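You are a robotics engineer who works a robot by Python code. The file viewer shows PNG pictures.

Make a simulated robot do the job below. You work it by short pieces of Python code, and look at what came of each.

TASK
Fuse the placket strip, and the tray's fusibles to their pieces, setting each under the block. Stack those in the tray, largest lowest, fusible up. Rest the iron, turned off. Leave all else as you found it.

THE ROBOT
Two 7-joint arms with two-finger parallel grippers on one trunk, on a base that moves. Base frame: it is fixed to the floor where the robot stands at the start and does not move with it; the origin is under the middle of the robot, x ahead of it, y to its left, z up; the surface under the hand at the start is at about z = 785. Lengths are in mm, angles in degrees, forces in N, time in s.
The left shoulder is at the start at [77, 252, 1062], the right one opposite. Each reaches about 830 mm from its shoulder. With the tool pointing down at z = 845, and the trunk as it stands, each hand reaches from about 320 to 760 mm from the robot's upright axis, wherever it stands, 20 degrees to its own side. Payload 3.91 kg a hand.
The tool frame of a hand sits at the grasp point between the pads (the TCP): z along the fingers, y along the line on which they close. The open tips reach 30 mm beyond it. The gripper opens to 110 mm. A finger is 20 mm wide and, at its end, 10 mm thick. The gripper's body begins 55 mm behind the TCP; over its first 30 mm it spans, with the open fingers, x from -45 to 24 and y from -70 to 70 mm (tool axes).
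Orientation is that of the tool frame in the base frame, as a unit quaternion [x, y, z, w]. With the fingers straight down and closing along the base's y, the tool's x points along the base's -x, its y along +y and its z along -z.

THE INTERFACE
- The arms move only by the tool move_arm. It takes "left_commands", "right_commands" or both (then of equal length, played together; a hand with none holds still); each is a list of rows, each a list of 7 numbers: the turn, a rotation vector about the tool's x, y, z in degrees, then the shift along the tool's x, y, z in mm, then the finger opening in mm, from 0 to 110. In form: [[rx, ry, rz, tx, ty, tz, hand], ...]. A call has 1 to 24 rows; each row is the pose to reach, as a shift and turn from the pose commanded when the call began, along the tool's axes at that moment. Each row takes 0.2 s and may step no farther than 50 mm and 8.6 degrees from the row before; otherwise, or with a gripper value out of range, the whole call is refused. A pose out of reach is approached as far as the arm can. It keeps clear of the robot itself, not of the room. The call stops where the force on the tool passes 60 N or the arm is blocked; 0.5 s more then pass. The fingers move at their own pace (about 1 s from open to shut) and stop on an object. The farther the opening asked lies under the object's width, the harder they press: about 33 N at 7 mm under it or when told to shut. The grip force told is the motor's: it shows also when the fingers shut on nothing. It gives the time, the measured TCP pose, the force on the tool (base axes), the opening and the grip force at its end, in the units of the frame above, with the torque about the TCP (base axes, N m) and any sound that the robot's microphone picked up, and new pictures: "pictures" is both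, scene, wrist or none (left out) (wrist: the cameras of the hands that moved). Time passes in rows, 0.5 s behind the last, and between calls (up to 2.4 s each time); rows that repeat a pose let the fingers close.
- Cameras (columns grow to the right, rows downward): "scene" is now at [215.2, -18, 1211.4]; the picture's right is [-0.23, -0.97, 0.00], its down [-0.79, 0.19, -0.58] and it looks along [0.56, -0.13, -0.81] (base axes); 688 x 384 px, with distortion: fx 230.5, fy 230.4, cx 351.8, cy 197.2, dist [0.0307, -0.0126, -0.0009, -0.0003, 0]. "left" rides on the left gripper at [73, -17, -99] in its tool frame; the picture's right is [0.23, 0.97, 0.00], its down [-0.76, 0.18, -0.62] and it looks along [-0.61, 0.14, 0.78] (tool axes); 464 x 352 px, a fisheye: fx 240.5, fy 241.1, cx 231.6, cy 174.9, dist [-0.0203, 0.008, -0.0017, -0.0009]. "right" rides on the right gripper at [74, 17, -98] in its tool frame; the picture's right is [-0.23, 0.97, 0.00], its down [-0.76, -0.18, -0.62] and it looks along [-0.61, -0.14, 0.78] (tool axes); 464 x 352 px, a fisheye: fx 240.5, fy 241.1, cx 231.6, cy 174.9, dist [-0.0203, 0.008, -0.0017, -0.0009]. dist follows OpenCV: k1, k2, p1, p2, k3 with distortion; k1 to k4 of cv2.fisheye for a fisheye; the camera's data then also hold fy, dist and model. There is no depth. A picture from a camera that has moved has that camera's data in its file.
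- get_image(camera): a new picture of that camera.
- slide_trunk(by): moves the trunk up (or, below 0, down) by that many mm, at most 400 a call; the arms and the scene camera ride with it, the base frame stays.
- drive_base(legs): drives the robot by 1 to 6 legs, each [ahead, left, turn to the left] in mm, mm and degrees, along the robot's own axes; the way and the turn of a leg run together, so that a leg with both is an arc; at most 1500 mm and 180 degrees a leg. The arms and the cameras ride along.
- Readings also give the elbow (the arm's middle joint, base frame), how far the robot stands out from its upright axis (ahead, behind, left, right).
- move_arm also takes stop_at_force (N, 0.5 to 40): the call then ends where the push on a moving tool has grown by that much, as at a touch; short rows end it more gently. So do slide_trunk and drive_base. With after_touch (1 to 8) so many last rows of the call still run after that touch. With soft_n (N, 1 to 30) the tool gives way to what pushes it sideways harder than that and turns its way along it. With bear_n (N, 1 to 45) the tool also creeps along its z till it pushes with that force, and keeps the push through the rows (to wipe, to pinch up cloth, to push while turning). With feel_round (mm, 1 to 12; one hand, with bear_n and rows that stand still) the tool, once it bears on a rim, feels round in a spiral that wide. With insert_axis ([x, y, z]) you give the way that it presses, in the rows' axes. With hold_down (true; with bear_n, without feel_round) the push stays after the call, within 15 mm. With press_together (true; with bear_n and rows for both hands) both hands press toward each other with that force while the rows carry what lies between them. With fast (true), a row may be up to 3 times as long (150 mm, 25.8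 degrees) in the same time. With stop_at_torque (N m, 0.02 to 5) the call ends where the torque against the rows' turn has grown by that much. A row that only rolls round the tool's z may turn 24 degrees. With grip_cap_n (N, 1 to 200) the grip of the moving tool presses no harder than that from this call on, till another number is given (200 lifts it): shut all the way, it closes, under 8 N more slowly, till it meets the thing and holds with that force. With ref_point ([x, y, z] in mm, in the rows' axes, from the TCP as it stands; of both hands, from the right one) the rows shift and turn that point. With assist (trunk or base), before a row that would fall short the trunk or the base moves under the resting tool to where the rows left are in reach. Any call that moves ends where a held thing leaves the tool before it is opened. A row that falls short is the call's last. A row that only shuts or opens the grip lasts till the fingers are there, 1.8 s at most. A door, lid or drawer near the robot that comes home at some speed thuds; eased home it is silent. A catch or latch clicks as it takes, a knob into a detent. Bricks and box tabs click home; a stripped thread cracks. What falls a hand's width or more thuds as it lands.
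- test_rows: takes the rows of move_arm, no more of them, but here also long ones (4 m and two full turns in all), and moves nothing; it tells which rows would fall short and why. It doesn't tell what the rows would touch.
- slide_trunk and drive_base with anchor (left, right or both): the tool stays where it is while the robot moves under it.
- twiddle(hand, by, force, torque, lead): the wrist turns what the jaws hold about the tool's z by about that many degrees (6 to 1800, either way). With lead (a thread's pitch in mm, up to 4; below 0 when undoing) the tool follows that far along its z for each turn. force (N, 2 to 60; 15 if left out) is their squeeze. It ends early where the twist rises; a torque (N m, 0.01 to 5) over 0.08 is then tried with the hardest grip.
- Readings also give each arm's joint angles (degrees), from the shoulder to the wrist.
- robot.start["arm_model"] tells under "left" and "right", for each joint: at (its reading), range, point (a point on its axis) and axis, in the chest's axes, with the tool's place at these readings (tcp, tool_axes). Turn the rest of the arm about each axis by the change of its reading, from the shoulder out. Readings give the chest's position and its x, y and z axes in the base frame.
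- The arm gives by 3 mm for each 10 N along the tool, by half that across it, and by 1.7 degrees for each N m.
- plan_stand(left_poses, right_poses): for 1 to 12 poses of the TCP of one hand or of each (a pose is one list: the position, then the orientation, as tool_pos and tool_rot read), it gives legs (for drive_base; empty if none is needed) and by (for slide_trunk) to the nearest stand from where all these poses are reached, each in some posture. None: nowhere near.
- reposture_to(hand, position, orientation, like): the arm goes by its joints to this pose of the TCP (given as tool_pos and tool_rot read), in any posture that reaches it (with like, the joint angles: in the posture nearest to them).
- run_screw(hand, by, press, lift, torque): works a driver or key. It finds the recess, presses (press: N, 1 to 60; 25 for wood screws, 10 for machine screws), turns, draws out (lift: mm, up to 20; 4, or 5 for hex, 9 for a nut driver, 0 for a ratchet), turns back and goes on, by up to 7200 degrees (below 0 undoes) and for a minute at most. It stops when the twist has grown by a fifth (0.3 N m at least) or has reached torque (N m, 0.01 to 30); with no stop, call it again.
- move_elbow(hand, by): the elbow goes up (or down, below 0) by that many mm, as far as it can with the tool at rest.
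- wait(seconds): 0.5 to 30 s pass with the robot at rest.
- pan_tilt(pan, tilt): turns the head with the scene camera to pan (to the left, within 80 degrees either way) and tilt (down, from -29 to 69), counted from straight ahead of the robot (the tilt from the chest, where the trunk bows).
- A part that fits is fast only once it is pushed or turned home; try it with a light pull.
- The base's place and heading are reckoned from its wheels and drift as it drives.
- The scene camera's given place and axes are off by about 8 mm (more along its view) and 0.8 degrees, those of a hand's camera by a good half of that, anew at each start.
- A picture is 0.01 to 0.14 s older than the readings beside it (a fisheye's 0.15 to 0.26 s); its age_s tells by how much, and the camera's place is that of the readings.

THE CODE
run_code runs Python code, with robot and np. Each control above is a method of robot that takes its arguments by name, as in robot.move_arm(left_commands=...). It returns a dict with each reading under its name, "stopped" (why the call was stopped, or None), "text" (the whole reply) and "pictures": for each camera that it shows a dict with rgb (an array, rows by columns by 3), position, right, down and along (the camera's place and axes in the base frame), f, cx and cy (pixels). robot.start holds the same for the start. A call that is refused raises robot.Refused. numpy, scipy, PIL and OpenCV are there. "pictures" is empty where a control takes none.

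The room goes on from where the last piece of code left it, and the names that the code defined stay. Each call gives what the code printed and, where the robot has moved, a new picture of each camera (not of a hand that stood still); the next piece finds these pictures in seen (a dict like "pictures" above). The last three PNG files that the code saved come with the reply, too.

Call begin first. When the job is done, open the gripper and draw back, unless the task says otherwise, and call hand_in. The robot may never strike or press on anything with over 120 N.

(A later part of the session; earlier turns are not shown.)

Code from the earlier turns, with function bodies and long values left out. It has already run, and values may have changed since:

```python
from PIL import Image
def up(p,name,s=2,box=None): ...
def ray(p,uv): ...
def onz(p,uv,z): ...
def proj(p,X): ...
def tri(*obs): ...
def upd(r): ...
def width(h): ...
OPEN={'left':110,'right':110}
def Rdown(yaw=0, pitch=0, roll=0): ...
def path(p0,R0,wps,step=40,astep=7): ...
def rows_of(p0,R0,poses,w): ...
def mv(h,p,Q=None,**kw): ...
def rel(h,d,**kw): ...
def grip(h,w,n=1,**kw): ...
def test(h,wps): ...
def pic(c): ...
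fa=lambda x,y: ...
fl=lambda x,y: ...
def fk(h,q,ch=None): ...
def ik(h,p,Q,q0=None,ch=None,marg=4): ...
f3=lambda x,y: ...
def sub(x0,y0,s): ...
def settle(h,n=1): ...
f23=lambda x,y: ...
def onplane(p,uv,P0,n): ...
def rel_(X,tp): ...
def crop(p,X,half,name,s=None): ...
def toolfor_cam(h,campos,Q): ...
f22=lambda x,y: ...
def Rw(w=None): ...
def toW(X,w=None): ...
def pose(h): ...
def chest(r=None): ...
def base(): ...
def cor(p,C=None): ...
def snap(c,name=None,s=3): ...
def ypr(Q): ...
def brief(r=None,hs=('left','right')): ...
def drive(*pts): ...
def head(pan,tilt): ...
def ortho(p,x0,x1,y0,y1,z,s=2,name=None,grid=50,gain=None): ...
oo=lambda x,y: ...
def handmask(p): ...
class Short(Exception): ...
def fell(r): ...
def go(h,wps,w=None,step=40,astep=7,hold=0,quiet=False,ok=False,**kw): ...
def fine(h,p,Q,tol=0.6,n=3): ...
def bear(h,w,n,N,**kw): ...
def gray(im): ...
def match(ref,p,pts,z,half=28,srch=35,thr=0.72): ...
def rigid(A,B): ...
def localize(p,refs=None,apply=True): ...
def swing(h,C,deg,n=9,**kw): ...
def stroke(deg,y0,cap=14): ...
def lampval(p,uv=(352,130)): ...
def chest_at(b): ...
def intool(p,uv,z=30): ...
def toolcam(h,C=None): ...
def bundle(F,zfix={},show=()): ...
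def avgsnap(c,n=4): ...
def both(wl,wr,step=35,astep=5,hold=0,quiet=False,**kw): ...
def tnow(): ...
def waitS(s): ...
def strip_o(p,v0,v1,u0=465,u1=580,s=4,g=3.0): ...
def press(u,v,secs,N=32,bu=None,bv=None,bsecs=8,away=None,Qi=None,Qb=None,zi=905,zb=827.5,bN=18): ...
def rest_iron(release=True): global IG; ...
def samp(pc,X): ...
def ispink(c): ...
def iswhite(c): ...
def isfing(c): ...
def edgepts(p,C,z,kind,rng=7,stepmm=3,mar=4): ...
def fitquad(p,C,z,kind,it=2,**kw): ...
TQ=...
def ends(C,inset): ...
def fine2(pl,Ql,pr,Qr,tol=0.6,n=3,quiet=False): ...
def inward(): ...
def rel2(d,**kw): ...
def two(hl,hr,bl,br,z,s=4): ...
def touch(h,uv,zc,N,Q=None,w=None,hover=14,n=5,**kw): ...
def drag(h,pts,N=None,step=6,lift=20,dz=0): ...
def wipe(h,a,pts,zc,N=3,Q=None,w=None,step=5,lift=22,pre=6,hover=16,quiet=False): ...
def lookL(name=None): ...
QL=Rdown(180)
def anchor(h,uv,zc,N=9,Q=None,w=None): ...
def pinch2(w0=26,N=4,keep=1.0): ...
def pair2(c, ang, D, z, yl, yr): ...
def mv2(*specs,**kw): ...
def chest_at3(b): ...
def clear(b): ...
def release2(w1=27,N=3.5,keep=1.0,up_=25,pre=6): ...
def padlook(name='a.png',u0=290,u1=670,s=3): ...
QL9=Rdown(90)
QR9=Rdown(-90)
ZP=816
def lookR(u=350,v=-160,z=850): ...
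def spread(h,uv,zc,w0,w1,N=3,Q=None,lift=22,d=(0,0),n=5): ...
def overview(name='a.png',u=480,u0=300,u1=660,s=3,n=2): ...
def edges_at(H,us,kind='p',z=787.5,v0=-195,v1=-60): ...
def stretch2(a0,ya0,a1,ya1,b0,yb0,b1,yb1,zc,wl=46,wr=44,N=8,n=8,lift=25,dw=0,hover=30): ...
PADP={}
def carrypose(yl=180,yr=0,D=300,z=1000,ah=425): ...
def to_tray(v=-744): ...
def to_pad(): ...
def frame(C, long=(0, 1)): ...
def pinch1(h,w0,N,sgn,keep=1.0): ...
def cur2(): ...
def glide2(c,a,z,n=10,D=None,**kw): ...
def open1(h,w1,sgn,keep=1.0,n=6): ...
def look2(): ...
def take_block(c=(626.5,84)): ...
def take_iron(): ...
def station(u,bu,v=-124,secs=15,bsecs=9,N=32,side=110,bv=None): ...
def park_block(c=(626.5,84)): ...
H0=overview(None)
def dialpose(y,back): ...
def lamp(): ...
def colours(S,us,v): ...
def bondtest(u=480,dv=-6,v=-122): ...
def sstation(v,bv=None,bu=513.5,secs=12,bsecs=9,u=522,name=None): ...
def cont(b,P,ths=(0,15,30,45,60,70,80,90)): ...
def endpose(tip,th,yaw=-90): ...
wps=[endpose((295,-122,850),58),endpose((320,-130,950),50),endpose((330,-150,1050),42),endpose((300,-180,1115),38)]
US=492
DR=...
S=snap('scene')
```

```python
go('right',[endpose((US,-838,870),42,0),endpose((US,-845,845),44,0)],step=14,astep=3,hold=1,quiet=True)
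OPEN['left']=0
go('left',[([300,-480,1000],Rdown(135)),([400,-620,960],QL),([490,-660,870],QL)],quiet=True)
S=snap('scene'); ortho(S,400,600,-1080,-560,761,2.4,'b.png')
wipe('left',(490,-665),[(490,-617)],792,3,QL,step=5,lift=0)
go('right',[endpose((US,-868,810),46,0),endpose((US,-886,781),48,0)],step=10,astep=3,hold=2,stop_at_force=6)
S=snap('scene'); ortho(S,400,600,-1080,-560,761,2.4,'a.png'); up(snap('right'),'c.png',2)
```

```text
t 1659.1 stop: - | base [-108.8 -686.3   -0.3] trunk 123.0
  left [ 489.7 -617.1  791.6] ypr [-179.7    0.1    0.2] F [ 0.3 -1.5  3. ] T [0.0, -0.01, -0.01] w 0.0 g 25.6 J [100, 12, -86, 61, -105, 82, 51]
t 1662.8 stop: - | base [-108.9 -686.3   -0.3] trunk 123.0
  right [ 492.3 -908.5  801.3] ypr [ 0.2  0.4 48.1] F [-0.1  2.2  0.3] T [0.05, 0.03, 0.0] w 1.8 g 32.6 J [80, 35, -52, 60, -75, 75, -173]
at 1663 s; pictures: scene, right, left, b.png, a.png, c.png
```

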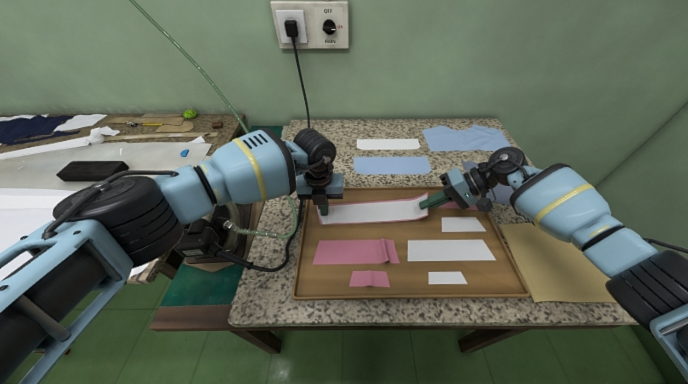

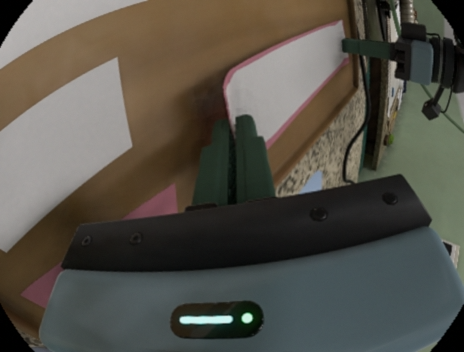

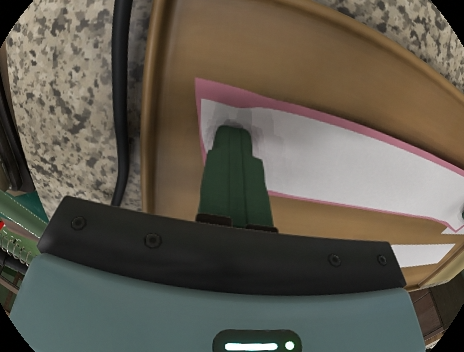

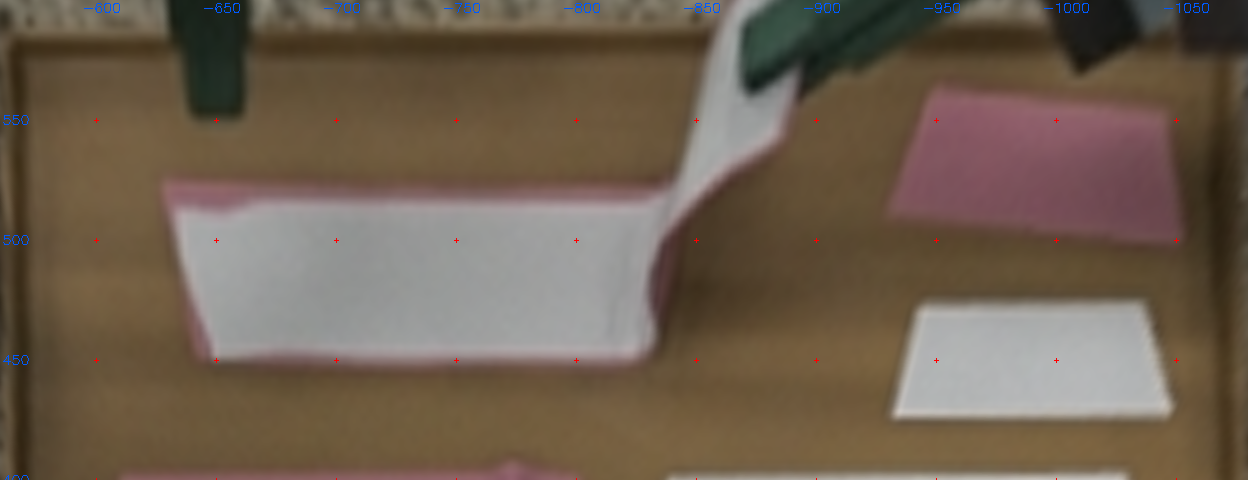

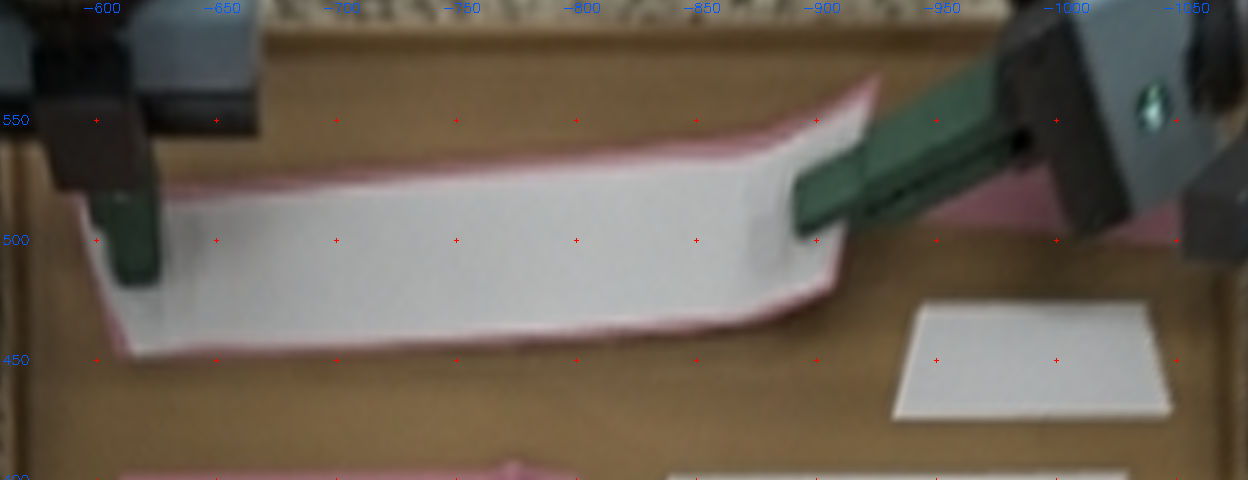

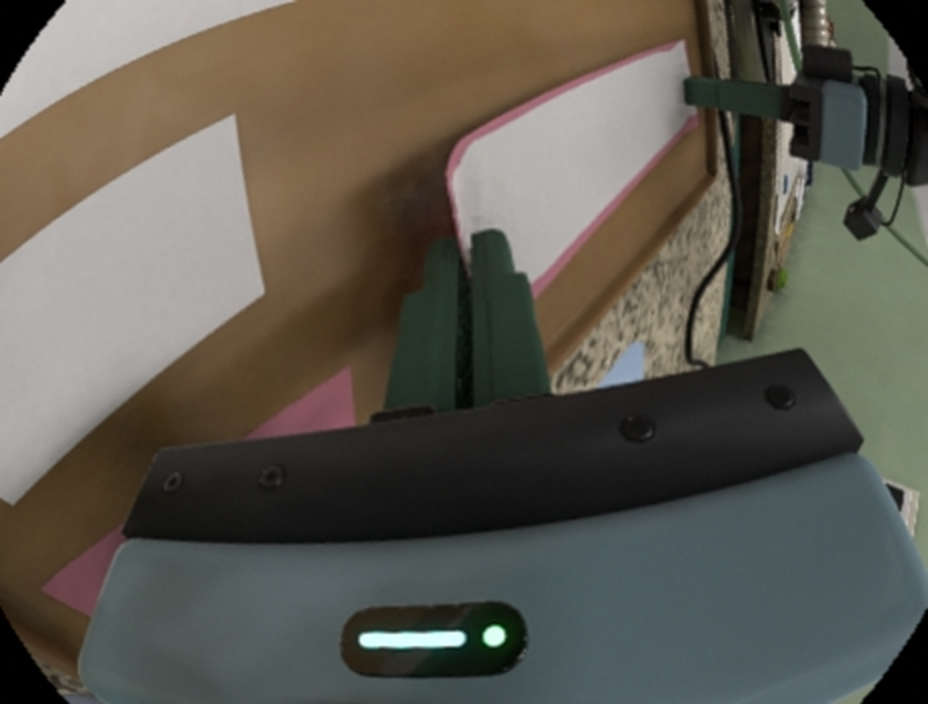

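```python
grip('right',12,2)
go('right',[endpose((US,-915,790),46,0),endpose((US,-930,820),40,0),endpose((460,-930,900),10,0)],step=10,astep=4,quiet=True)
rel('left',[0,0,30],step=12,quiet=True)
both([([400,-600,960],QL)],[([400,-960,960],Rdown(0))],quiet=True,hold=1)
S=avgsnap('scene',2); ortho(S,240,620,-1100,-480,761,2,'a.png'); up(S,'b.png',5,(280,170,540,310))
```

```text
t 1663.6 stop: - | base [-108.9 -686.3   -0.3] trunk 123.0
  right [ 492.4 -909.4  801.3] ypr [ 0.4  0.7 48. ] F [-0.   0.8 -0.1] T [0.03, 0.0, 0.03] w 12.0 g 0.0 J [80, 35, -52, 60, -75, 75, -172]
at 1670 s; pictures: scene, right, left, a.png, b.png
```

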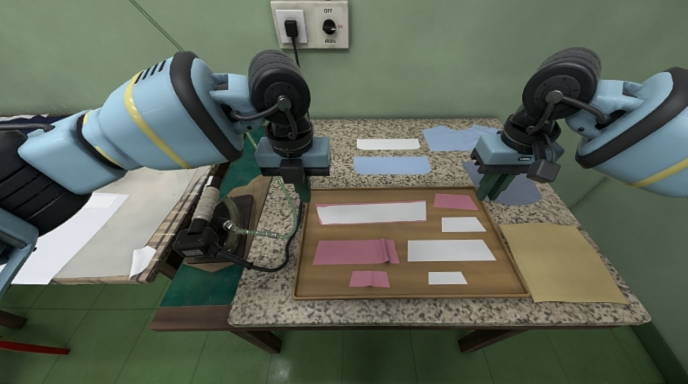

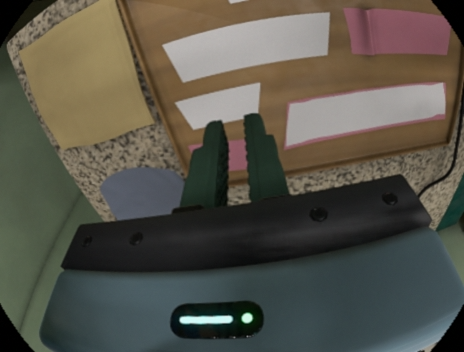

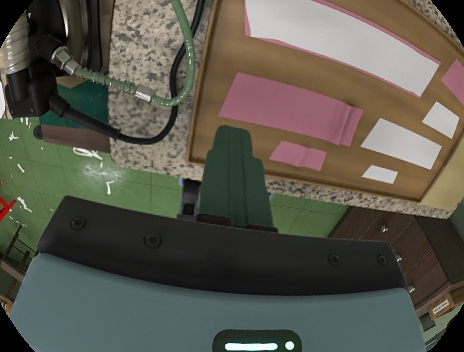

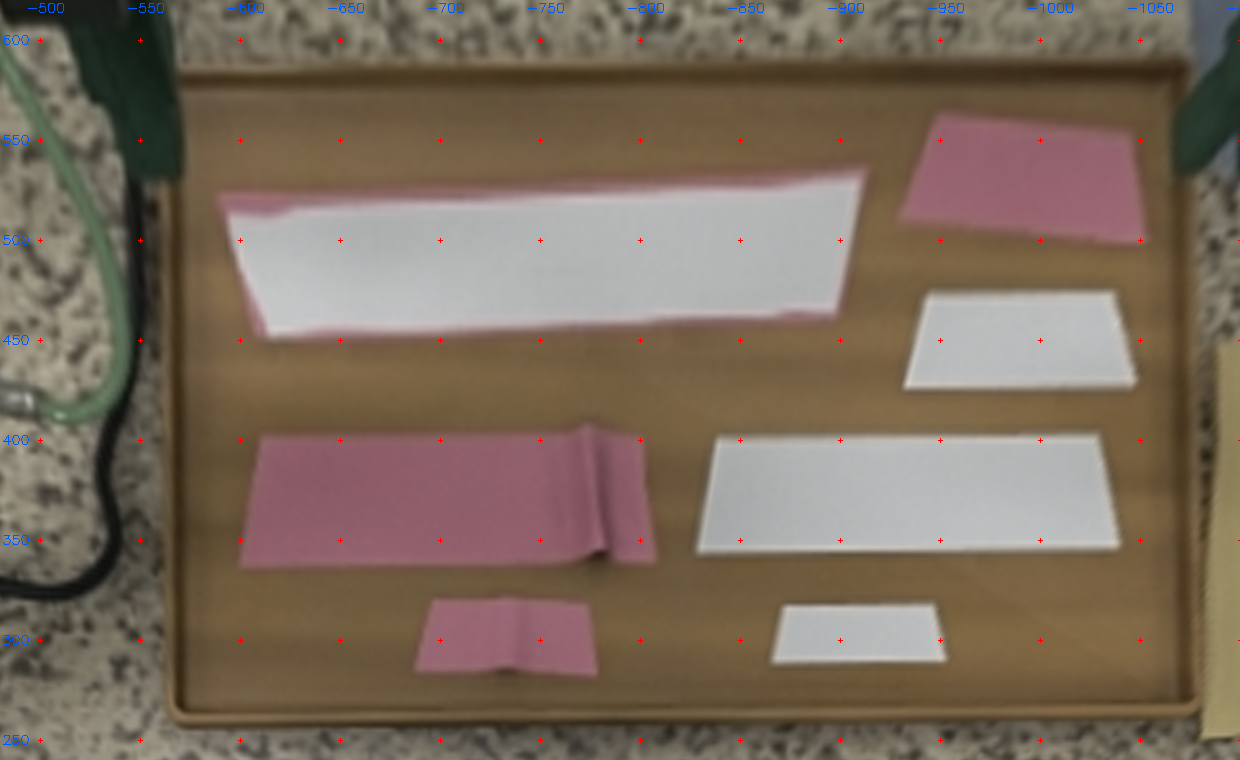

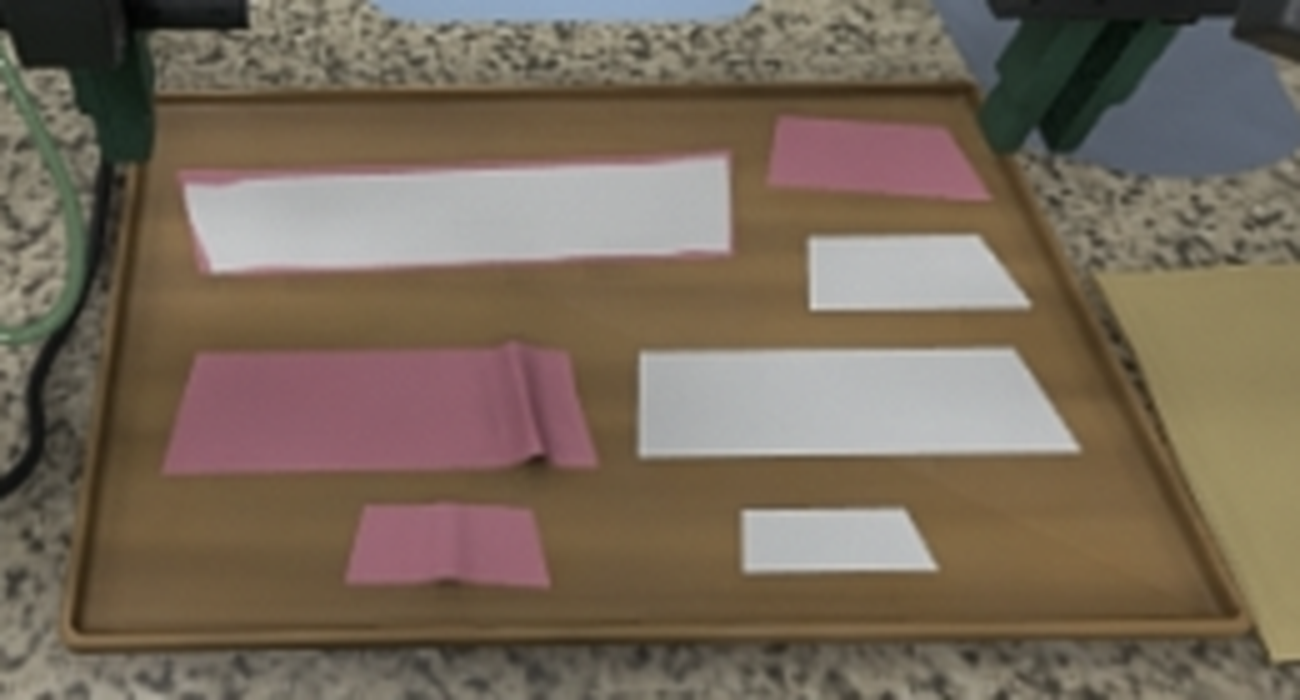

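```python
C1,n=fitquad(S,[(524,-588),(536,-915),(461,-900),(449,-606)],761.5,'p',rng=4); print(C1.round(1),n)
OPEN['right']=27
go('right',[([380,-800,900],Rdown(0)),([370,-776,830],Rdown(0))],hold=2,quiet=True)
H=snap('right'); ortho(H,320,420,-840,-700,766,6,'b.png',grid=20)
fine('right',[370,-776,795],Rdown(0),tol=0.8,n=2)
w=pinch1('right',27,4.5,1,keep=0)
H=snap('right'); ortho(H,320,420,-840,-700,761,6,'c.png',grid=20)
if w>0.5:
    go('right',[([370,-770,850],Rdown(0)),([370,-730,930],Rdown(0)),([370,-690,1000],Rdown(0))],step=18,hold=3)
S=snap('scene'); up(S,'a.png',4,(250,90,500,310))
```

```text
[[ 523.8 -588.1]
 [ 519.3 -911.7]
 [ 461.  -900. ]
 [ 449.1 -608.8]] [11, 0, 0, 2]
t 1673.3 stop: - | base [-108.9 -686.3   -0.3] trunk 123.0
  right [ 368.4 -776.2  795.6] ypr [0.  0.1 0.1] F [0.3 0.4 0.3] T [-0.01, 0.03, 0.02] w 26.8 g 0.1 J [90, 25, -80, 98, -114, 91, -110]
t 1674.9 stop: - | base [-108.8 -686.3   -0.3] trunk 123.0
  right [ 368.4 -775.5  791.8] ypr [0.  0.1 0.1] F [-0.2 -0.6  3.2] T [-0.03, 0.01, -0.02] w 26.8 g 0.2 J [90, 25, -80, 97, -115, 91, -110]
t 1677.5 stop: - | base [-108.8 -686.3   -0.3] trunk 123.0
  right [ 368.7 -775.1  791.8] ypr [ 0.3 -0.   0.2] F [-0.2 -0.2  4.6] T [0.0, 0.03, 0.0] w 1.8 g 32.6 J [90, 25, -80, 97, -115, 91, -111]
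t 1680.8 stop: - | base [-108.9 -686.3   -0.3] trunk 123.0
  right [ 372.1 -699.9  987.6] ypr [-1.  -0.5  0.4] F [ -0.2 -20.1 -10.5] T [0.63, 0.09, -0.16] w 1.8 g 32.8 J [116, 14, -79, 93, -91, 100, -100]
  * right hand out of reach, approached as far as the arm can row 14 (row 14: the arm would meet the other arm; short by 6.0 mm and 0.0 degrees)
Traceback (most recent call last):
  File "code151", line 9, in <module>
    go('right',[([370,-770,850],Rdown(0)),([370,-730,930],Rdown(0)),([370,-690,1000],Rdown(0))],step=18,hold=3)
    ~~^^^^^^^^^^^^^^^^^^^^^^^^^^^^^^^^^^^^^^^^^^^^^^^^^^^^^^^^^^^^^^^^^^^^^^^^^^^^^^^^^^^^^^^^^^^^^^^^^^^^^^^^^
  File "code41", line 18, in go
    if fell(r) and not ok and np.linalg.norm(pose(h)[0]-ch[-1][0])>6: brief(r,(h,)); raise Short(str(fell(r)))
                                                                                     ^^^^^^^^^^^^^^^^^^^^^^^^^
Short: ['right hand out of reach, approached as far as the arm can: row 14 (row 14: the arm would meet the other arm; short by 6.0 mm and 0.0 degrees)']
at 1681 s; pictures: scene, right, left, b.png, c.png
```

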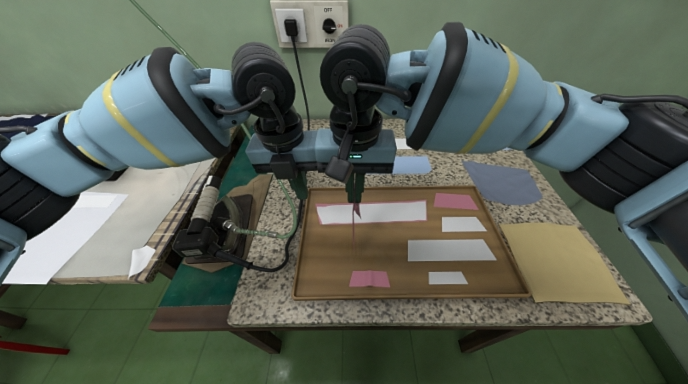

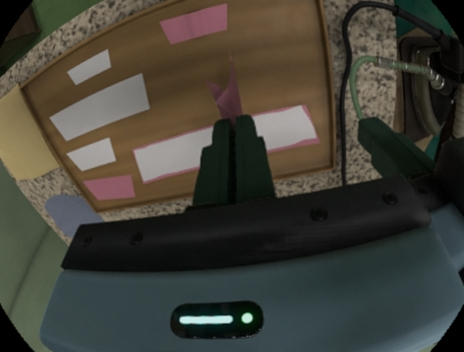

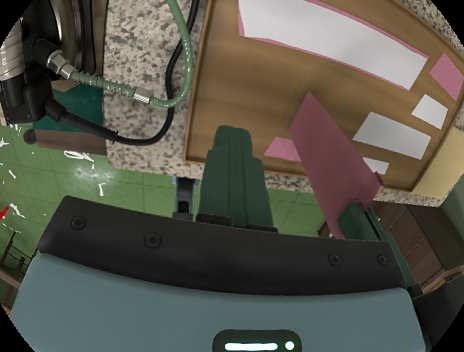

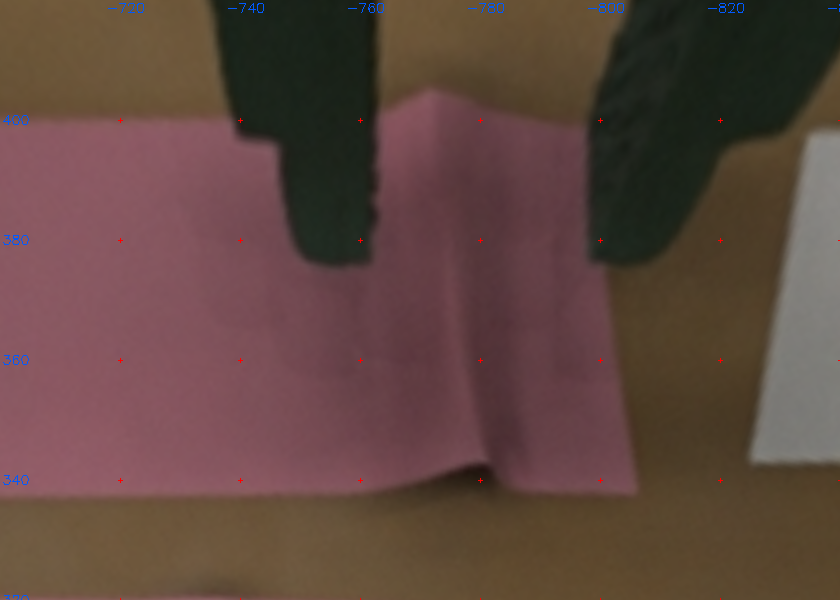

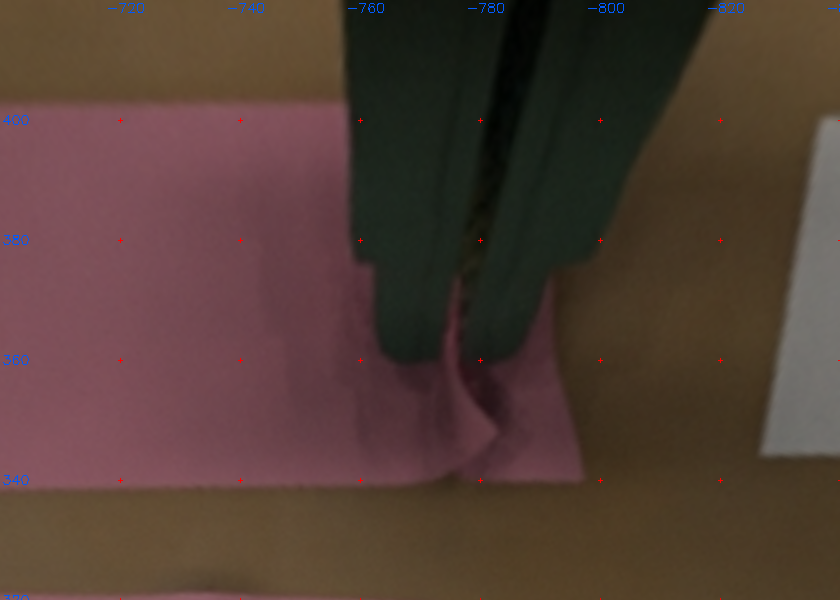

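```python
mv('right',[370,-780,995],Rdown(0),step=15,hold=1)
_go0=globals().get('_go0',go)
def go(h,wps,near_ok=False,**kw):
    o='left' if h=='right' else 'right'; po=pose(o)[0]; a=pose(h)[0]; d0=np.linalg.norm((a-po)[:2])
    if not near_ok:
        for p,_ in wps:
            p=np.array(p,float)
            for t in np.linspace(0,1,12):
                q=a+(p-a)*t; d=np.linalg.norm((q-po)[:2])
                assert d>=min(158,d0-3),'hands too near: %d at %s'%(d,q.round())
            a=p
    return _go0(h,wps,**kw)
mv('left',[310,-470,1000],QL)
S=snap('scene'); up(S,'a.png',4,(250,90,500,310))
```

```text
t 1685.1 stop: - | base [-108.9 -686.3   -0.3] trunk 123.0
  right [ 370.  -771.7 1001.5] ypr [ 0.5  0.2 -0.6] F [-0.4  0.6  0.3] T [0.01, 0.03, 0.03] w 1.8 g 33.3 J [119, 25, -81, 102, -87, 100, -104]
t 1686.7 stop: - | base [-108.8 -686.4   -0.3] trunk 123.0
  left [ 308.3 -467.5 1001.4] ypr [-179.8   -0.     0. ] F [ 0.5 -0.4  0.1] T [0.02, 0.02, 0.0] w 0.0 g 25.7 J [115, 53, -75, 124, -84, 102, 72]
at 1687 s; pictures: scene, right, left, a.png
```

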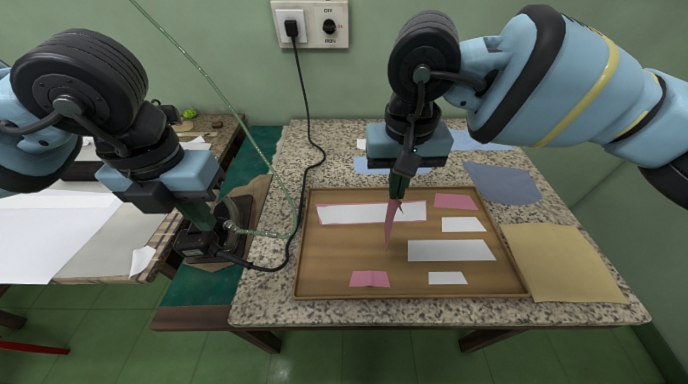

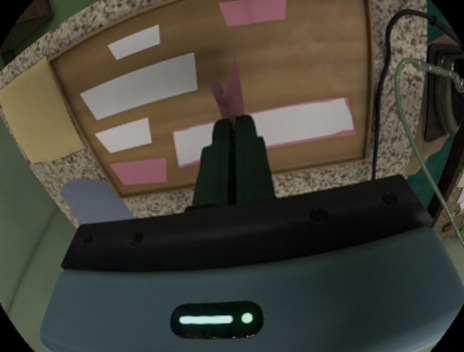

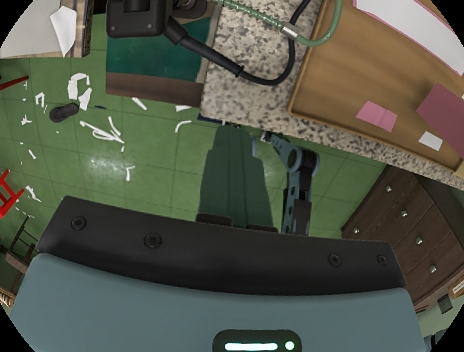

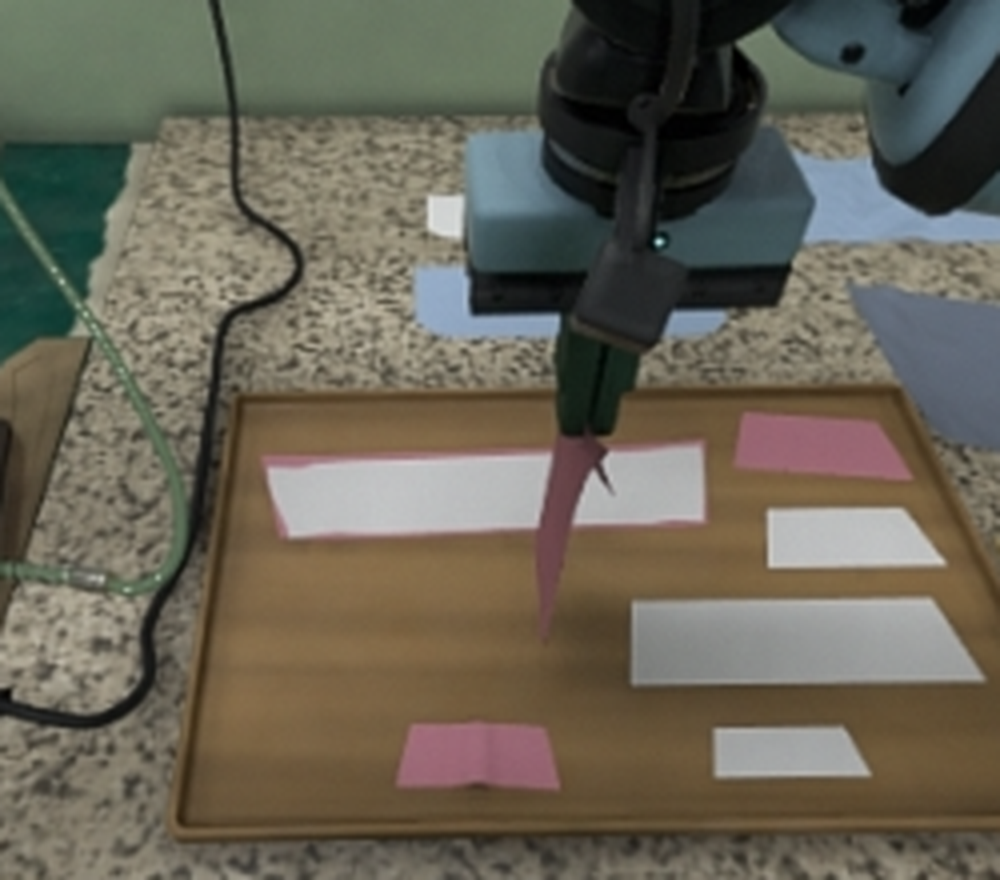

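```python
mv('right',[280,-790,1100],Rdown(0),step=20,quiet=True)
T=to_pad()
mv('left',[520,150,1000],Rdown(150),quiet=True)
go('right',[([450,-150,1080],Rdown(-60)),([575,-124,1010],QR9)],step=20,astep=5,hold=3,quiet=True)
S=snap('scene'); up(snap('left'),'b.png',2)
go('right',[([575,-124,985],QR9),([520,-124,950],QR9),([460,-124,897],QR9),([410,-124,858],QR9),([382,-124,845],QR9)],step=14,hold=1,quiet=True)
go('right',[([402,-124,821],QR9)],step=8,hold=1,quiet=True)
H0=snap('right')
bear('right',0,5,3)
open1('right',27,1)
rel('right',[0,0,25],step=10,quiet=True)
H=overview(None)
Image.fromarray(np.hstack([ortho(X,300,620,-200,-50,787.5,3.5,grid=20) for X in (H0,H)])).save('a.png')
```

```text
t 1697.8 stop: - | base [ -9.7 -10.7 -19.2] trunk 118.0
  left [ 456.2   64.1 1001.2] ypr [161.5   0.1   0. ] F [ 0.5 -0.  -0.2] T [0.01, -0.01, 0.0] w 0.0 g 25.8 J [114, 52, -76, 123, -85, 101, 72]
  right [ 324.  -233.8 1099.4] ypr [-18.8   0.4  -0. ] F [-0.7 -0.8  0.3] T [-0.02, -0.02, 0.02] w 1.8 g 33.3 J [133, 31, -79, 116, -69, 101, -92]
localize: 53/65, rms 1.1, turn -0.64, shift [ -2.9 -13.9] at [ 524.6 -152.1]
[-11.  -18.6 -19.8]
t 1704.2 stop: - | base [-10.8 -18.7 -19.8] trunk 118.0
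  right [ 560.3 -128.7 1018.9] ypr [-86.5   0.   -0.2] F [-0.3  0.3 -0.8] T [0.0, -0.03, 0.03] w 1.8 g 33.4 J [125, -13, -93, 42, -80, 93, -58]
  * right hand out of reach, approached as far as the arm can row 17 (row 17: the arm would meet the robot's body; short by 17.0 mm and 4.0 degrees)
Traceback (most recent call last):
  File "code153", line 4, in <module>
    go('right',[([450,-150,1080],Rdown(-60)),([575,-124,1010],QR9)],step=20,astep=5,hold=3,quiet=True)
    ~~^^^^^^^^^^^^^^^^^^^^^^^^^^^^^^^^^^^^^^^^^^^^^^^^^^^^^^^^^^^^^^^^^^^^^^^^^^^^^^^^^^^^^^^^^^^^^^^^
  File "code152", line 12, in go
    return _go0(h,wps,**kw)
  File "code41", line 18, in go
    if fell(r) and not ok and np.linalg.norm(pose(h)[0]-ch[-1][0])>6: brief(r,(h,)); raise Short(str(fell(r)))
                                                                                     ^^^^^^^^^^^^^^^^^^^^^^^^^
Short: ["right hand out of reach, approached as far as the arm can: row 17 (row 17: the arm would meet the robot's body; short by 17.0 mm and 4.0 degrees)"]
at 1704 s; pictures: scene, right, left
```

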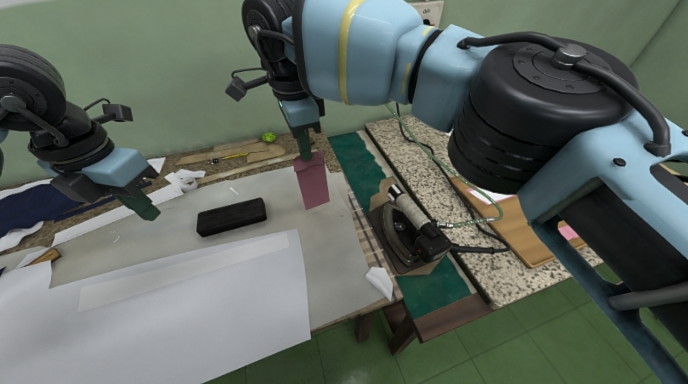

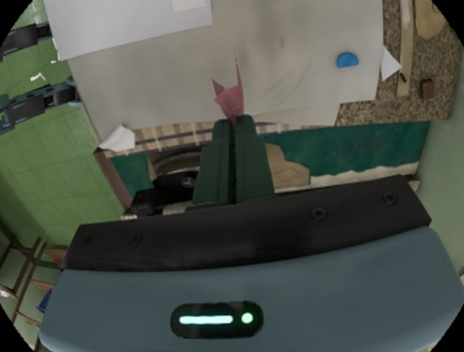

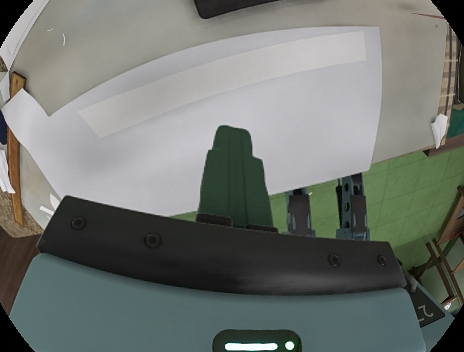

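```python
go('right',[([552,-124,1005],Rdown(-90,0,6)),([552,-124,985],Rdown(-90,0,6)),([505,-124,950],QR9),([448,-124,897],QR9),([400,-124,858],QR9),([372,-124,845],QR9)],step=14,hold=1,quiet=True)
go('right',[([392,-124,821],QR9)],step=8,hold=1,quiet=True)
H0=snap('right')
bear('right',0,5,3)
open1('right',27,1)
rel('right',[0,0,25],step=10,quiet=True)
H=overview(None,u=450)
Image.fromarray(np.hstack([ortho(X,300,620,-200,-50,787.5,3.5,grid=20) for X in (H0,H)])).save('a.png')
```

```text
t 1712.6 stop: - | base [-10.8 -18.6 -19.8] trunk 111.0
  right [ 394.  -125.5  816.3] ypr [-90.4  -0.    0.3] F [ 0.3 -0.1  0.4] T [0.02, -0.02, 0.02] w 1.8 g 33.0 J [111, 6, -107, 96, -98, 73, -17]
t 1714.1 stop: - | base [-10.8 -18.7 -19.8] trunk 111.0
  right [ 380.1 -125.3  816.7] ypr [-90.4  -0.    0.5] F [ 0.2  0.5 -0.3] T [0.01, -0.01, 0.01] w 27.0 g 0.0 J [112, 7, -108, 99, -99, 73, -15]
at 1716 s; pictures: scene, right, a.png
```

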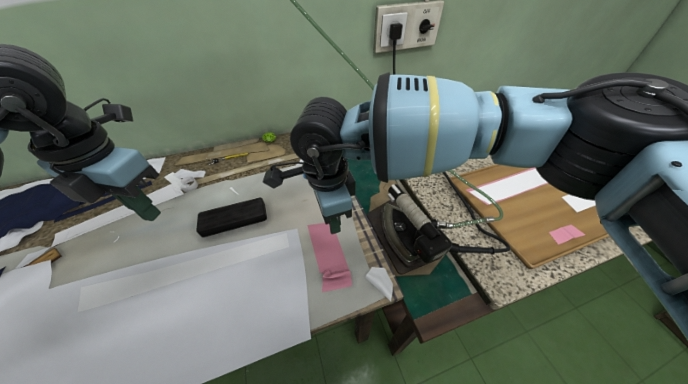

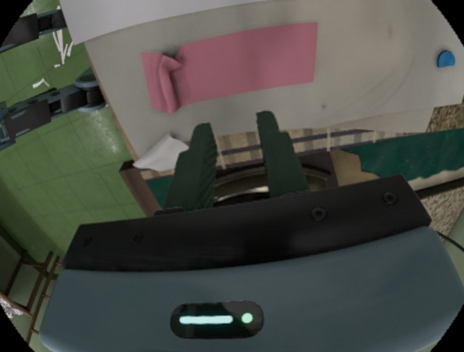

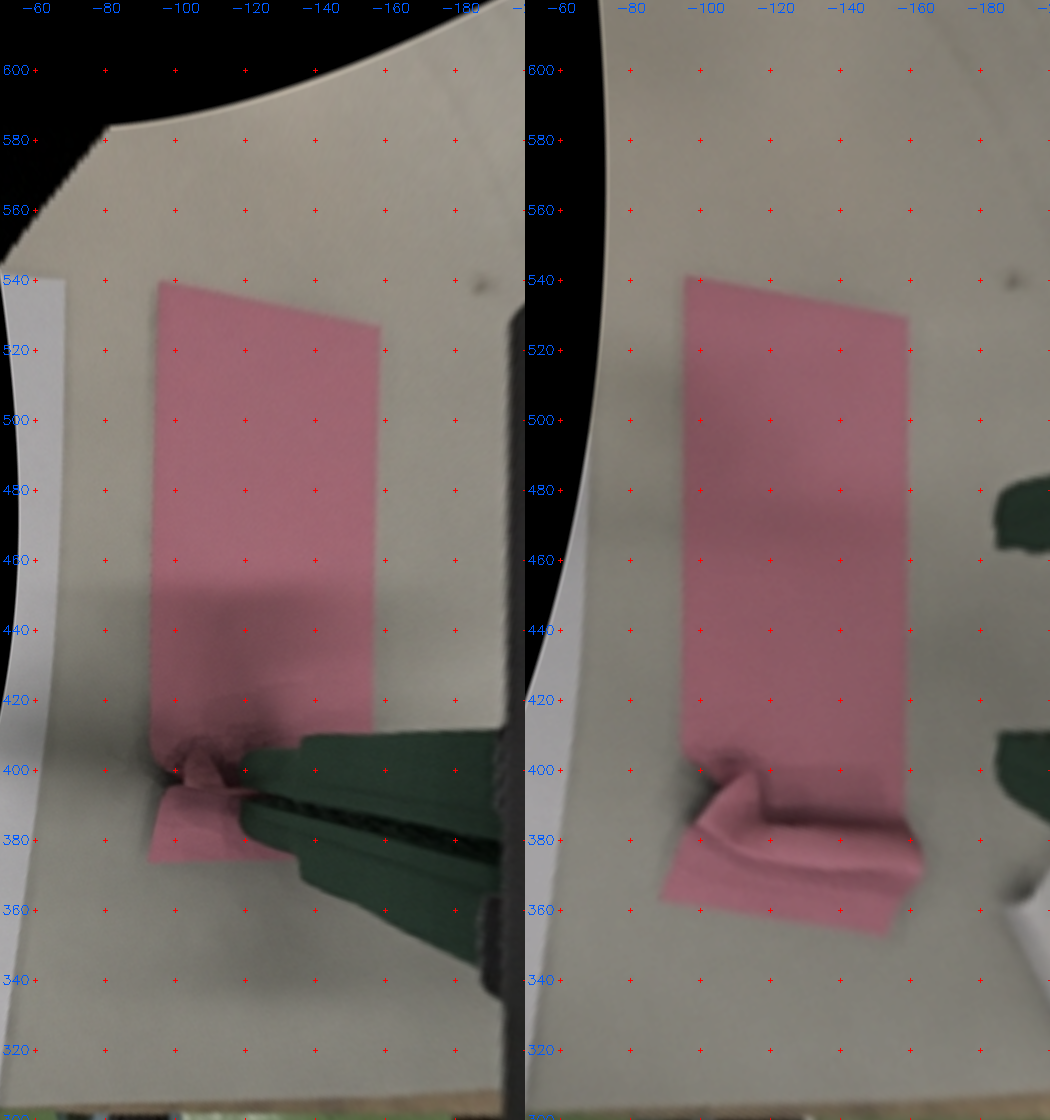

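```python
both([([540,-100,920],Rdown(180))],[([370,-140,900],Rdown(-45))],quiet=True,astep=8)
stretch2((520,-127),180,(545,-126),180,(362,-123),-9,(355,-125),9,ZP,38,34,N=7,n=9,hover=35)
mv('left',[590,30,930],Rdown(150),quiet=True)
H=overview(u=460,u0=300,u1=620,s=3.5); E=edges_at(H,np.arange(370,560,20)); print(np.c_[E,E[:,1]-E[:,2],E[:,1:].mean(1)].round(1))
```

```text
t 1724.7 stop: - | base [-10.8 -18.7 -19.8] trunk 111.0
  left [ 542.7 -125.9  816.4] ypr [179.6   0.2  -0.1] F [-4.   0.1  6.3] T [0.06, 0.1, 0.03] w 38.1 g 0.1 J [98, 19, -85, 77, -107, 85, 77]
  right [ 354.2 -123.9  815.7] ypr [9.1 0.5 0.2] F [0.9 0.8 7.2] T [-0.07, -0.04, -0.06] w 34.0 g 0.0 J [112, 8, -109, 105, -100, 72, -110]
[[ 370.   -90.5 -154.    63.5 -122.2]
 [ 390.   -91.  -156.5   65.5 -123.8]
 [ 410.   -91.5 -155.2   63.8 -123.4]
 [ 430.   -91.8 -156.    64.2 -123.9]
 [ 450.   -92.5 -156.5   64.  -124.5]
 [ 470.   -93.  -157.2   64.2 -125.1]
 [ 490.   -93.5 -157.8   64.2 -125.6]
 [ 510.   -94.2 -158.2   64.  -126.2]
 [ 530.   -94.8 -159.    64.2 -126.9]
 [ 550.   -95.  -156.5   61.5 -125.8]]
at 1731 s; pictures: scene, right, left, a.png
```

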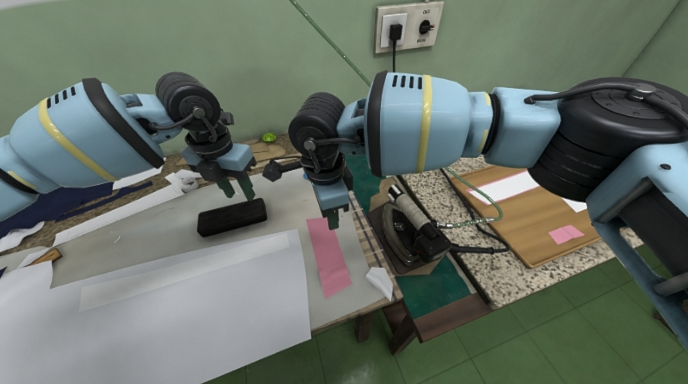

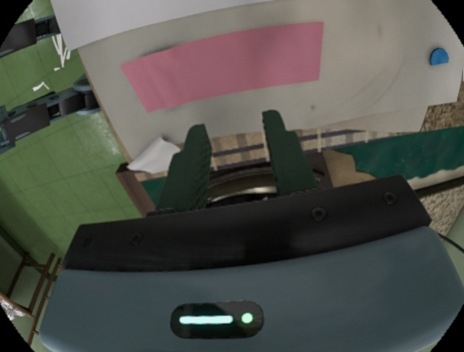

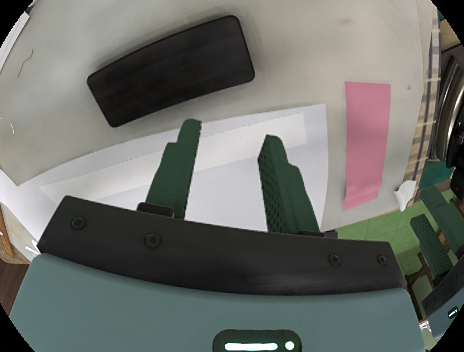

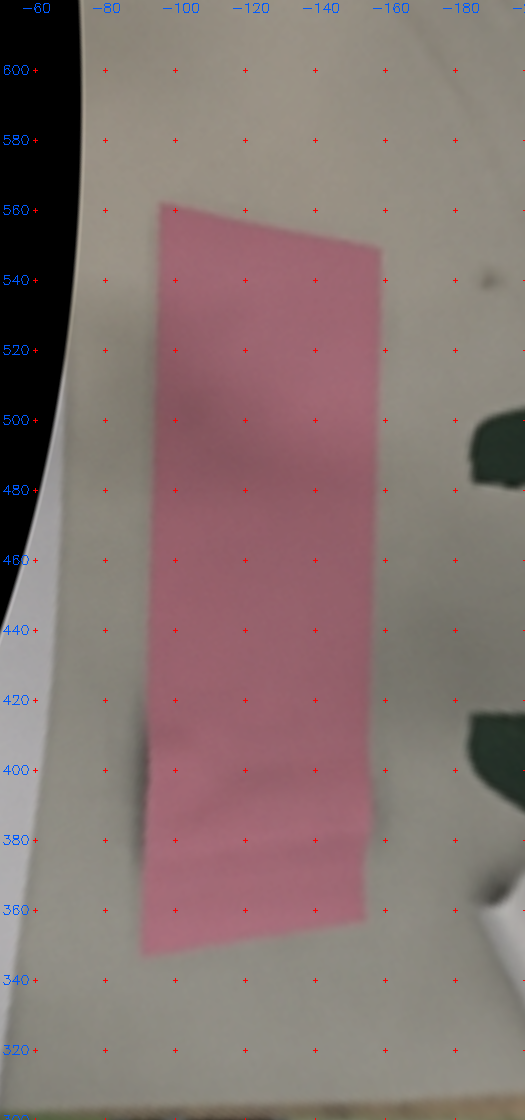

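```python
both([([540,-100,920],Rdown(180))],[([370,-140,900],Rdown(-45))],quiet=True,astep=8)
stretch2((538,-127),172,(540,-127),172,(364,-122),8,(359,-122),8,ZP,38,38,N=8,n=3,hover=30)
mv('left',[590,30,930],Rdown(150),quiet=True)
H=overview(u=460,u0=300,u1=620,s=3.5)
C,n=fitquad(H,[(562,-95),(549,-159),(355,-154),(345,-90)],787.5,'p',rng=5); PADP[2]=C; print(C.round(1),n,[round(float(np.linalg.norm(C[i]-C[(i+1)%4])),1) for i in range(4)])
OPEN['left']=OPEN['right']=28
mv2(carrypose(D=400),quiet=True,astep=7)
T=to_tray(-800)
CF,n=fitquad(T,TQ['F2'],761,'w',rng=5); print(CF.round(1),n)
```

```text
t 1738.5 stop: - | base [-10.8 -18.7 -19.8] trunk 111.0
  left [ 541.  -128.4  816.6] ypr [171.8   0.1  -0.1] F [-3.9  1.9  7.5] T [-0.02, 0.12, -0.06] w 38.0 g 0.1 J [99, 18, -85, 77, -106, 85, 70]
  right [ 361.6 -121.2  815. ] ypr [7.8 0.5 0. ] F [ 4.5 -0.7  7.8] T [0.07, -0.07, -0.03] w 37.8 g 0.1 J [112, 7, -108, 103, -100, 72, -109]
[[ 562.9  -95.2]
 [ 549.7 -159.2]
 [ 357.1 -154.3]
 [ 346.5  -90.3]] [20, 62, 19, 70] [65.3, 192.6, 64.9, 216.5]
t 1756.3 stop: - | base [-108.2 -804.6    1.5] trunk 111.0
  left [ 314.4 -594.3  997.9] ypr [-179.     0.3    0. ] F [0.3 0.5 0. ] T [-0.04, 0.02, 0.01] w 27.7 g 0.0 J [112, 48, -75, 120, -87, 102, 73]
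  right [ 319.4 -998.4  999. ] ypr [1.1 0.2 0.2] F [ 0.  -0.3 -1. ] T [-0.01, -0.01, 0.02] w 28.0 g 0.1 J [126, 50, -92, 121, -82, 91, -108]
localize: 51/64, rms 1.5, turn -1.08, shift [ 3.7 -4.2] at [ 529.3 -608.8]
[-108.1 -796.8    0.4]
[[  402.1  -837.6]
 [  403.3 -1029.3]
 [  345.4 -1040.6]
 [  343.7  -827.9]] [62, 18, 69, 18]
at 1756 s; pictures: scene, right, left, a.png
```

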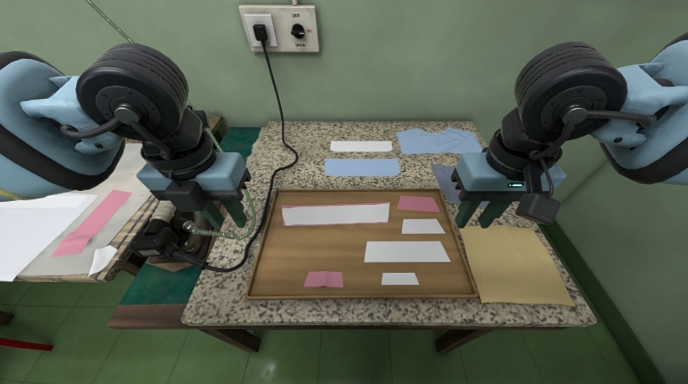

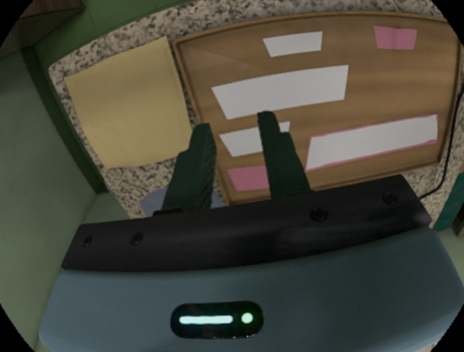

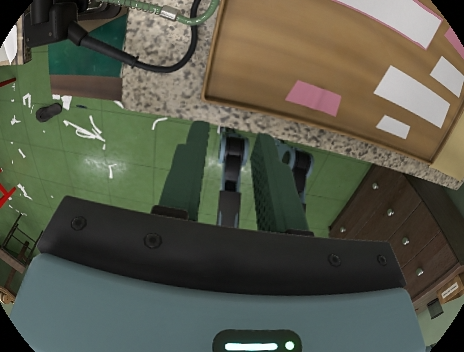

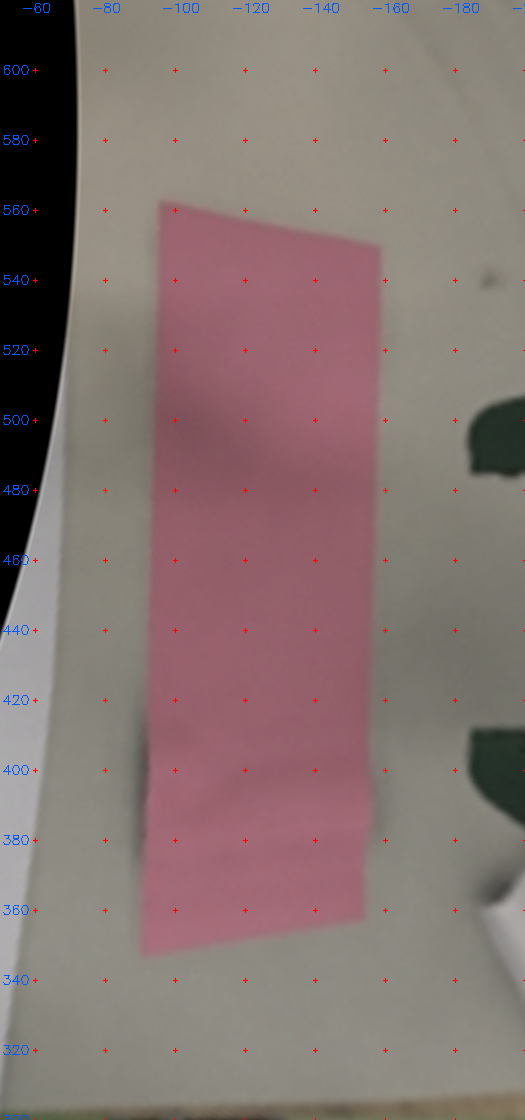

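```python
go('right',[([374,-997,900],Rdown(0.4)),([374,-997,825],Rdown(0.4))],hold=1,quiet=True)
H=snap('right'); C,n=fitquad(H,CF,761,'w',rng=4,stepmm=2); print(C.round(1).tolist(),n)
e=(C[1]+C[2])/2; tgt=e+np.array([-0.3,37]); print(tgt)
fine('right',np.r_[tgt,795],Rdown(0.4),tol=0.8,n=2)
w=pinch1('right',28,8,1,keep=0)
H=snap('right'); ortho(H,320,430,-1060,-900,761,6,'c.png',grid=20)
if w>0.5:
    go('right',[(np.r_[tgt+[0,5],850],Rdown(0)),(np.r_[tgt+[0,40],920],Rdown(0)),(np.r_[tgt+[0,70],990],Rdown(0))],step=18,hold=3)
S=snap('scene'); up(S,'a.png',4,(300,90,550,310))
```

```text
[[401.9, -841.1], [403.2, -1029.3], [347.5, -1040.2], [346.0, -831.2]] [75, 2, 100, 25]
[ 375.  -997.8]
t 1759.1 stop: - | base [-108.2 -797.     0.4] trunk 111.0
  right [ 375.1 -998.1  795. ] ypr [ 0.5 -0.   0.2] F [ 0.2 -0.2  0.2] T [-0.0, 0.02, -0.03] w 28.0 g 0.1 J [106, 42, -102, 102, -102, 73, -117]
t 1760.6 stop: - | base [-108.2 -797.     0.4] trunk 111.0
  right [ 375.7 -998.2  791.5] ypr [0.5 0.1 0.1] F [ 0.1 -0.6  6.2] T [-0.08, 0.05, -0.02] w 28.0 g 0.3 J [105, 41, -102, 102, -103, 73, -117]
t 1763.6 stop: - | base [-108.2 -797.     0.4] trunk 111.0
  right [ 374.5 -996.5  790.9] ypr [0.3 0.2 0.2] F [ 0.2 -0.3  6.5] T [-0.02, 0.01, 0.04] w 1.1 g 32.6 J [105, 41, -102, 102, -103, 73, -117]
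t 1767.2 stop: - | base [-108.1 -797.     0.4] trunk 111.0
  right [ 375.7 -927.5  986.6] ypr [ 0.3 -0.1 -0. ] F [-0.2  0.1  0.1] T [0.04, 0.02, 0.0] w 1.1 g 32.9 J [124, 34, -92, 104, -84, 90, -110]
at 1767 s; pictures: scene, right, c.png, a.png
```

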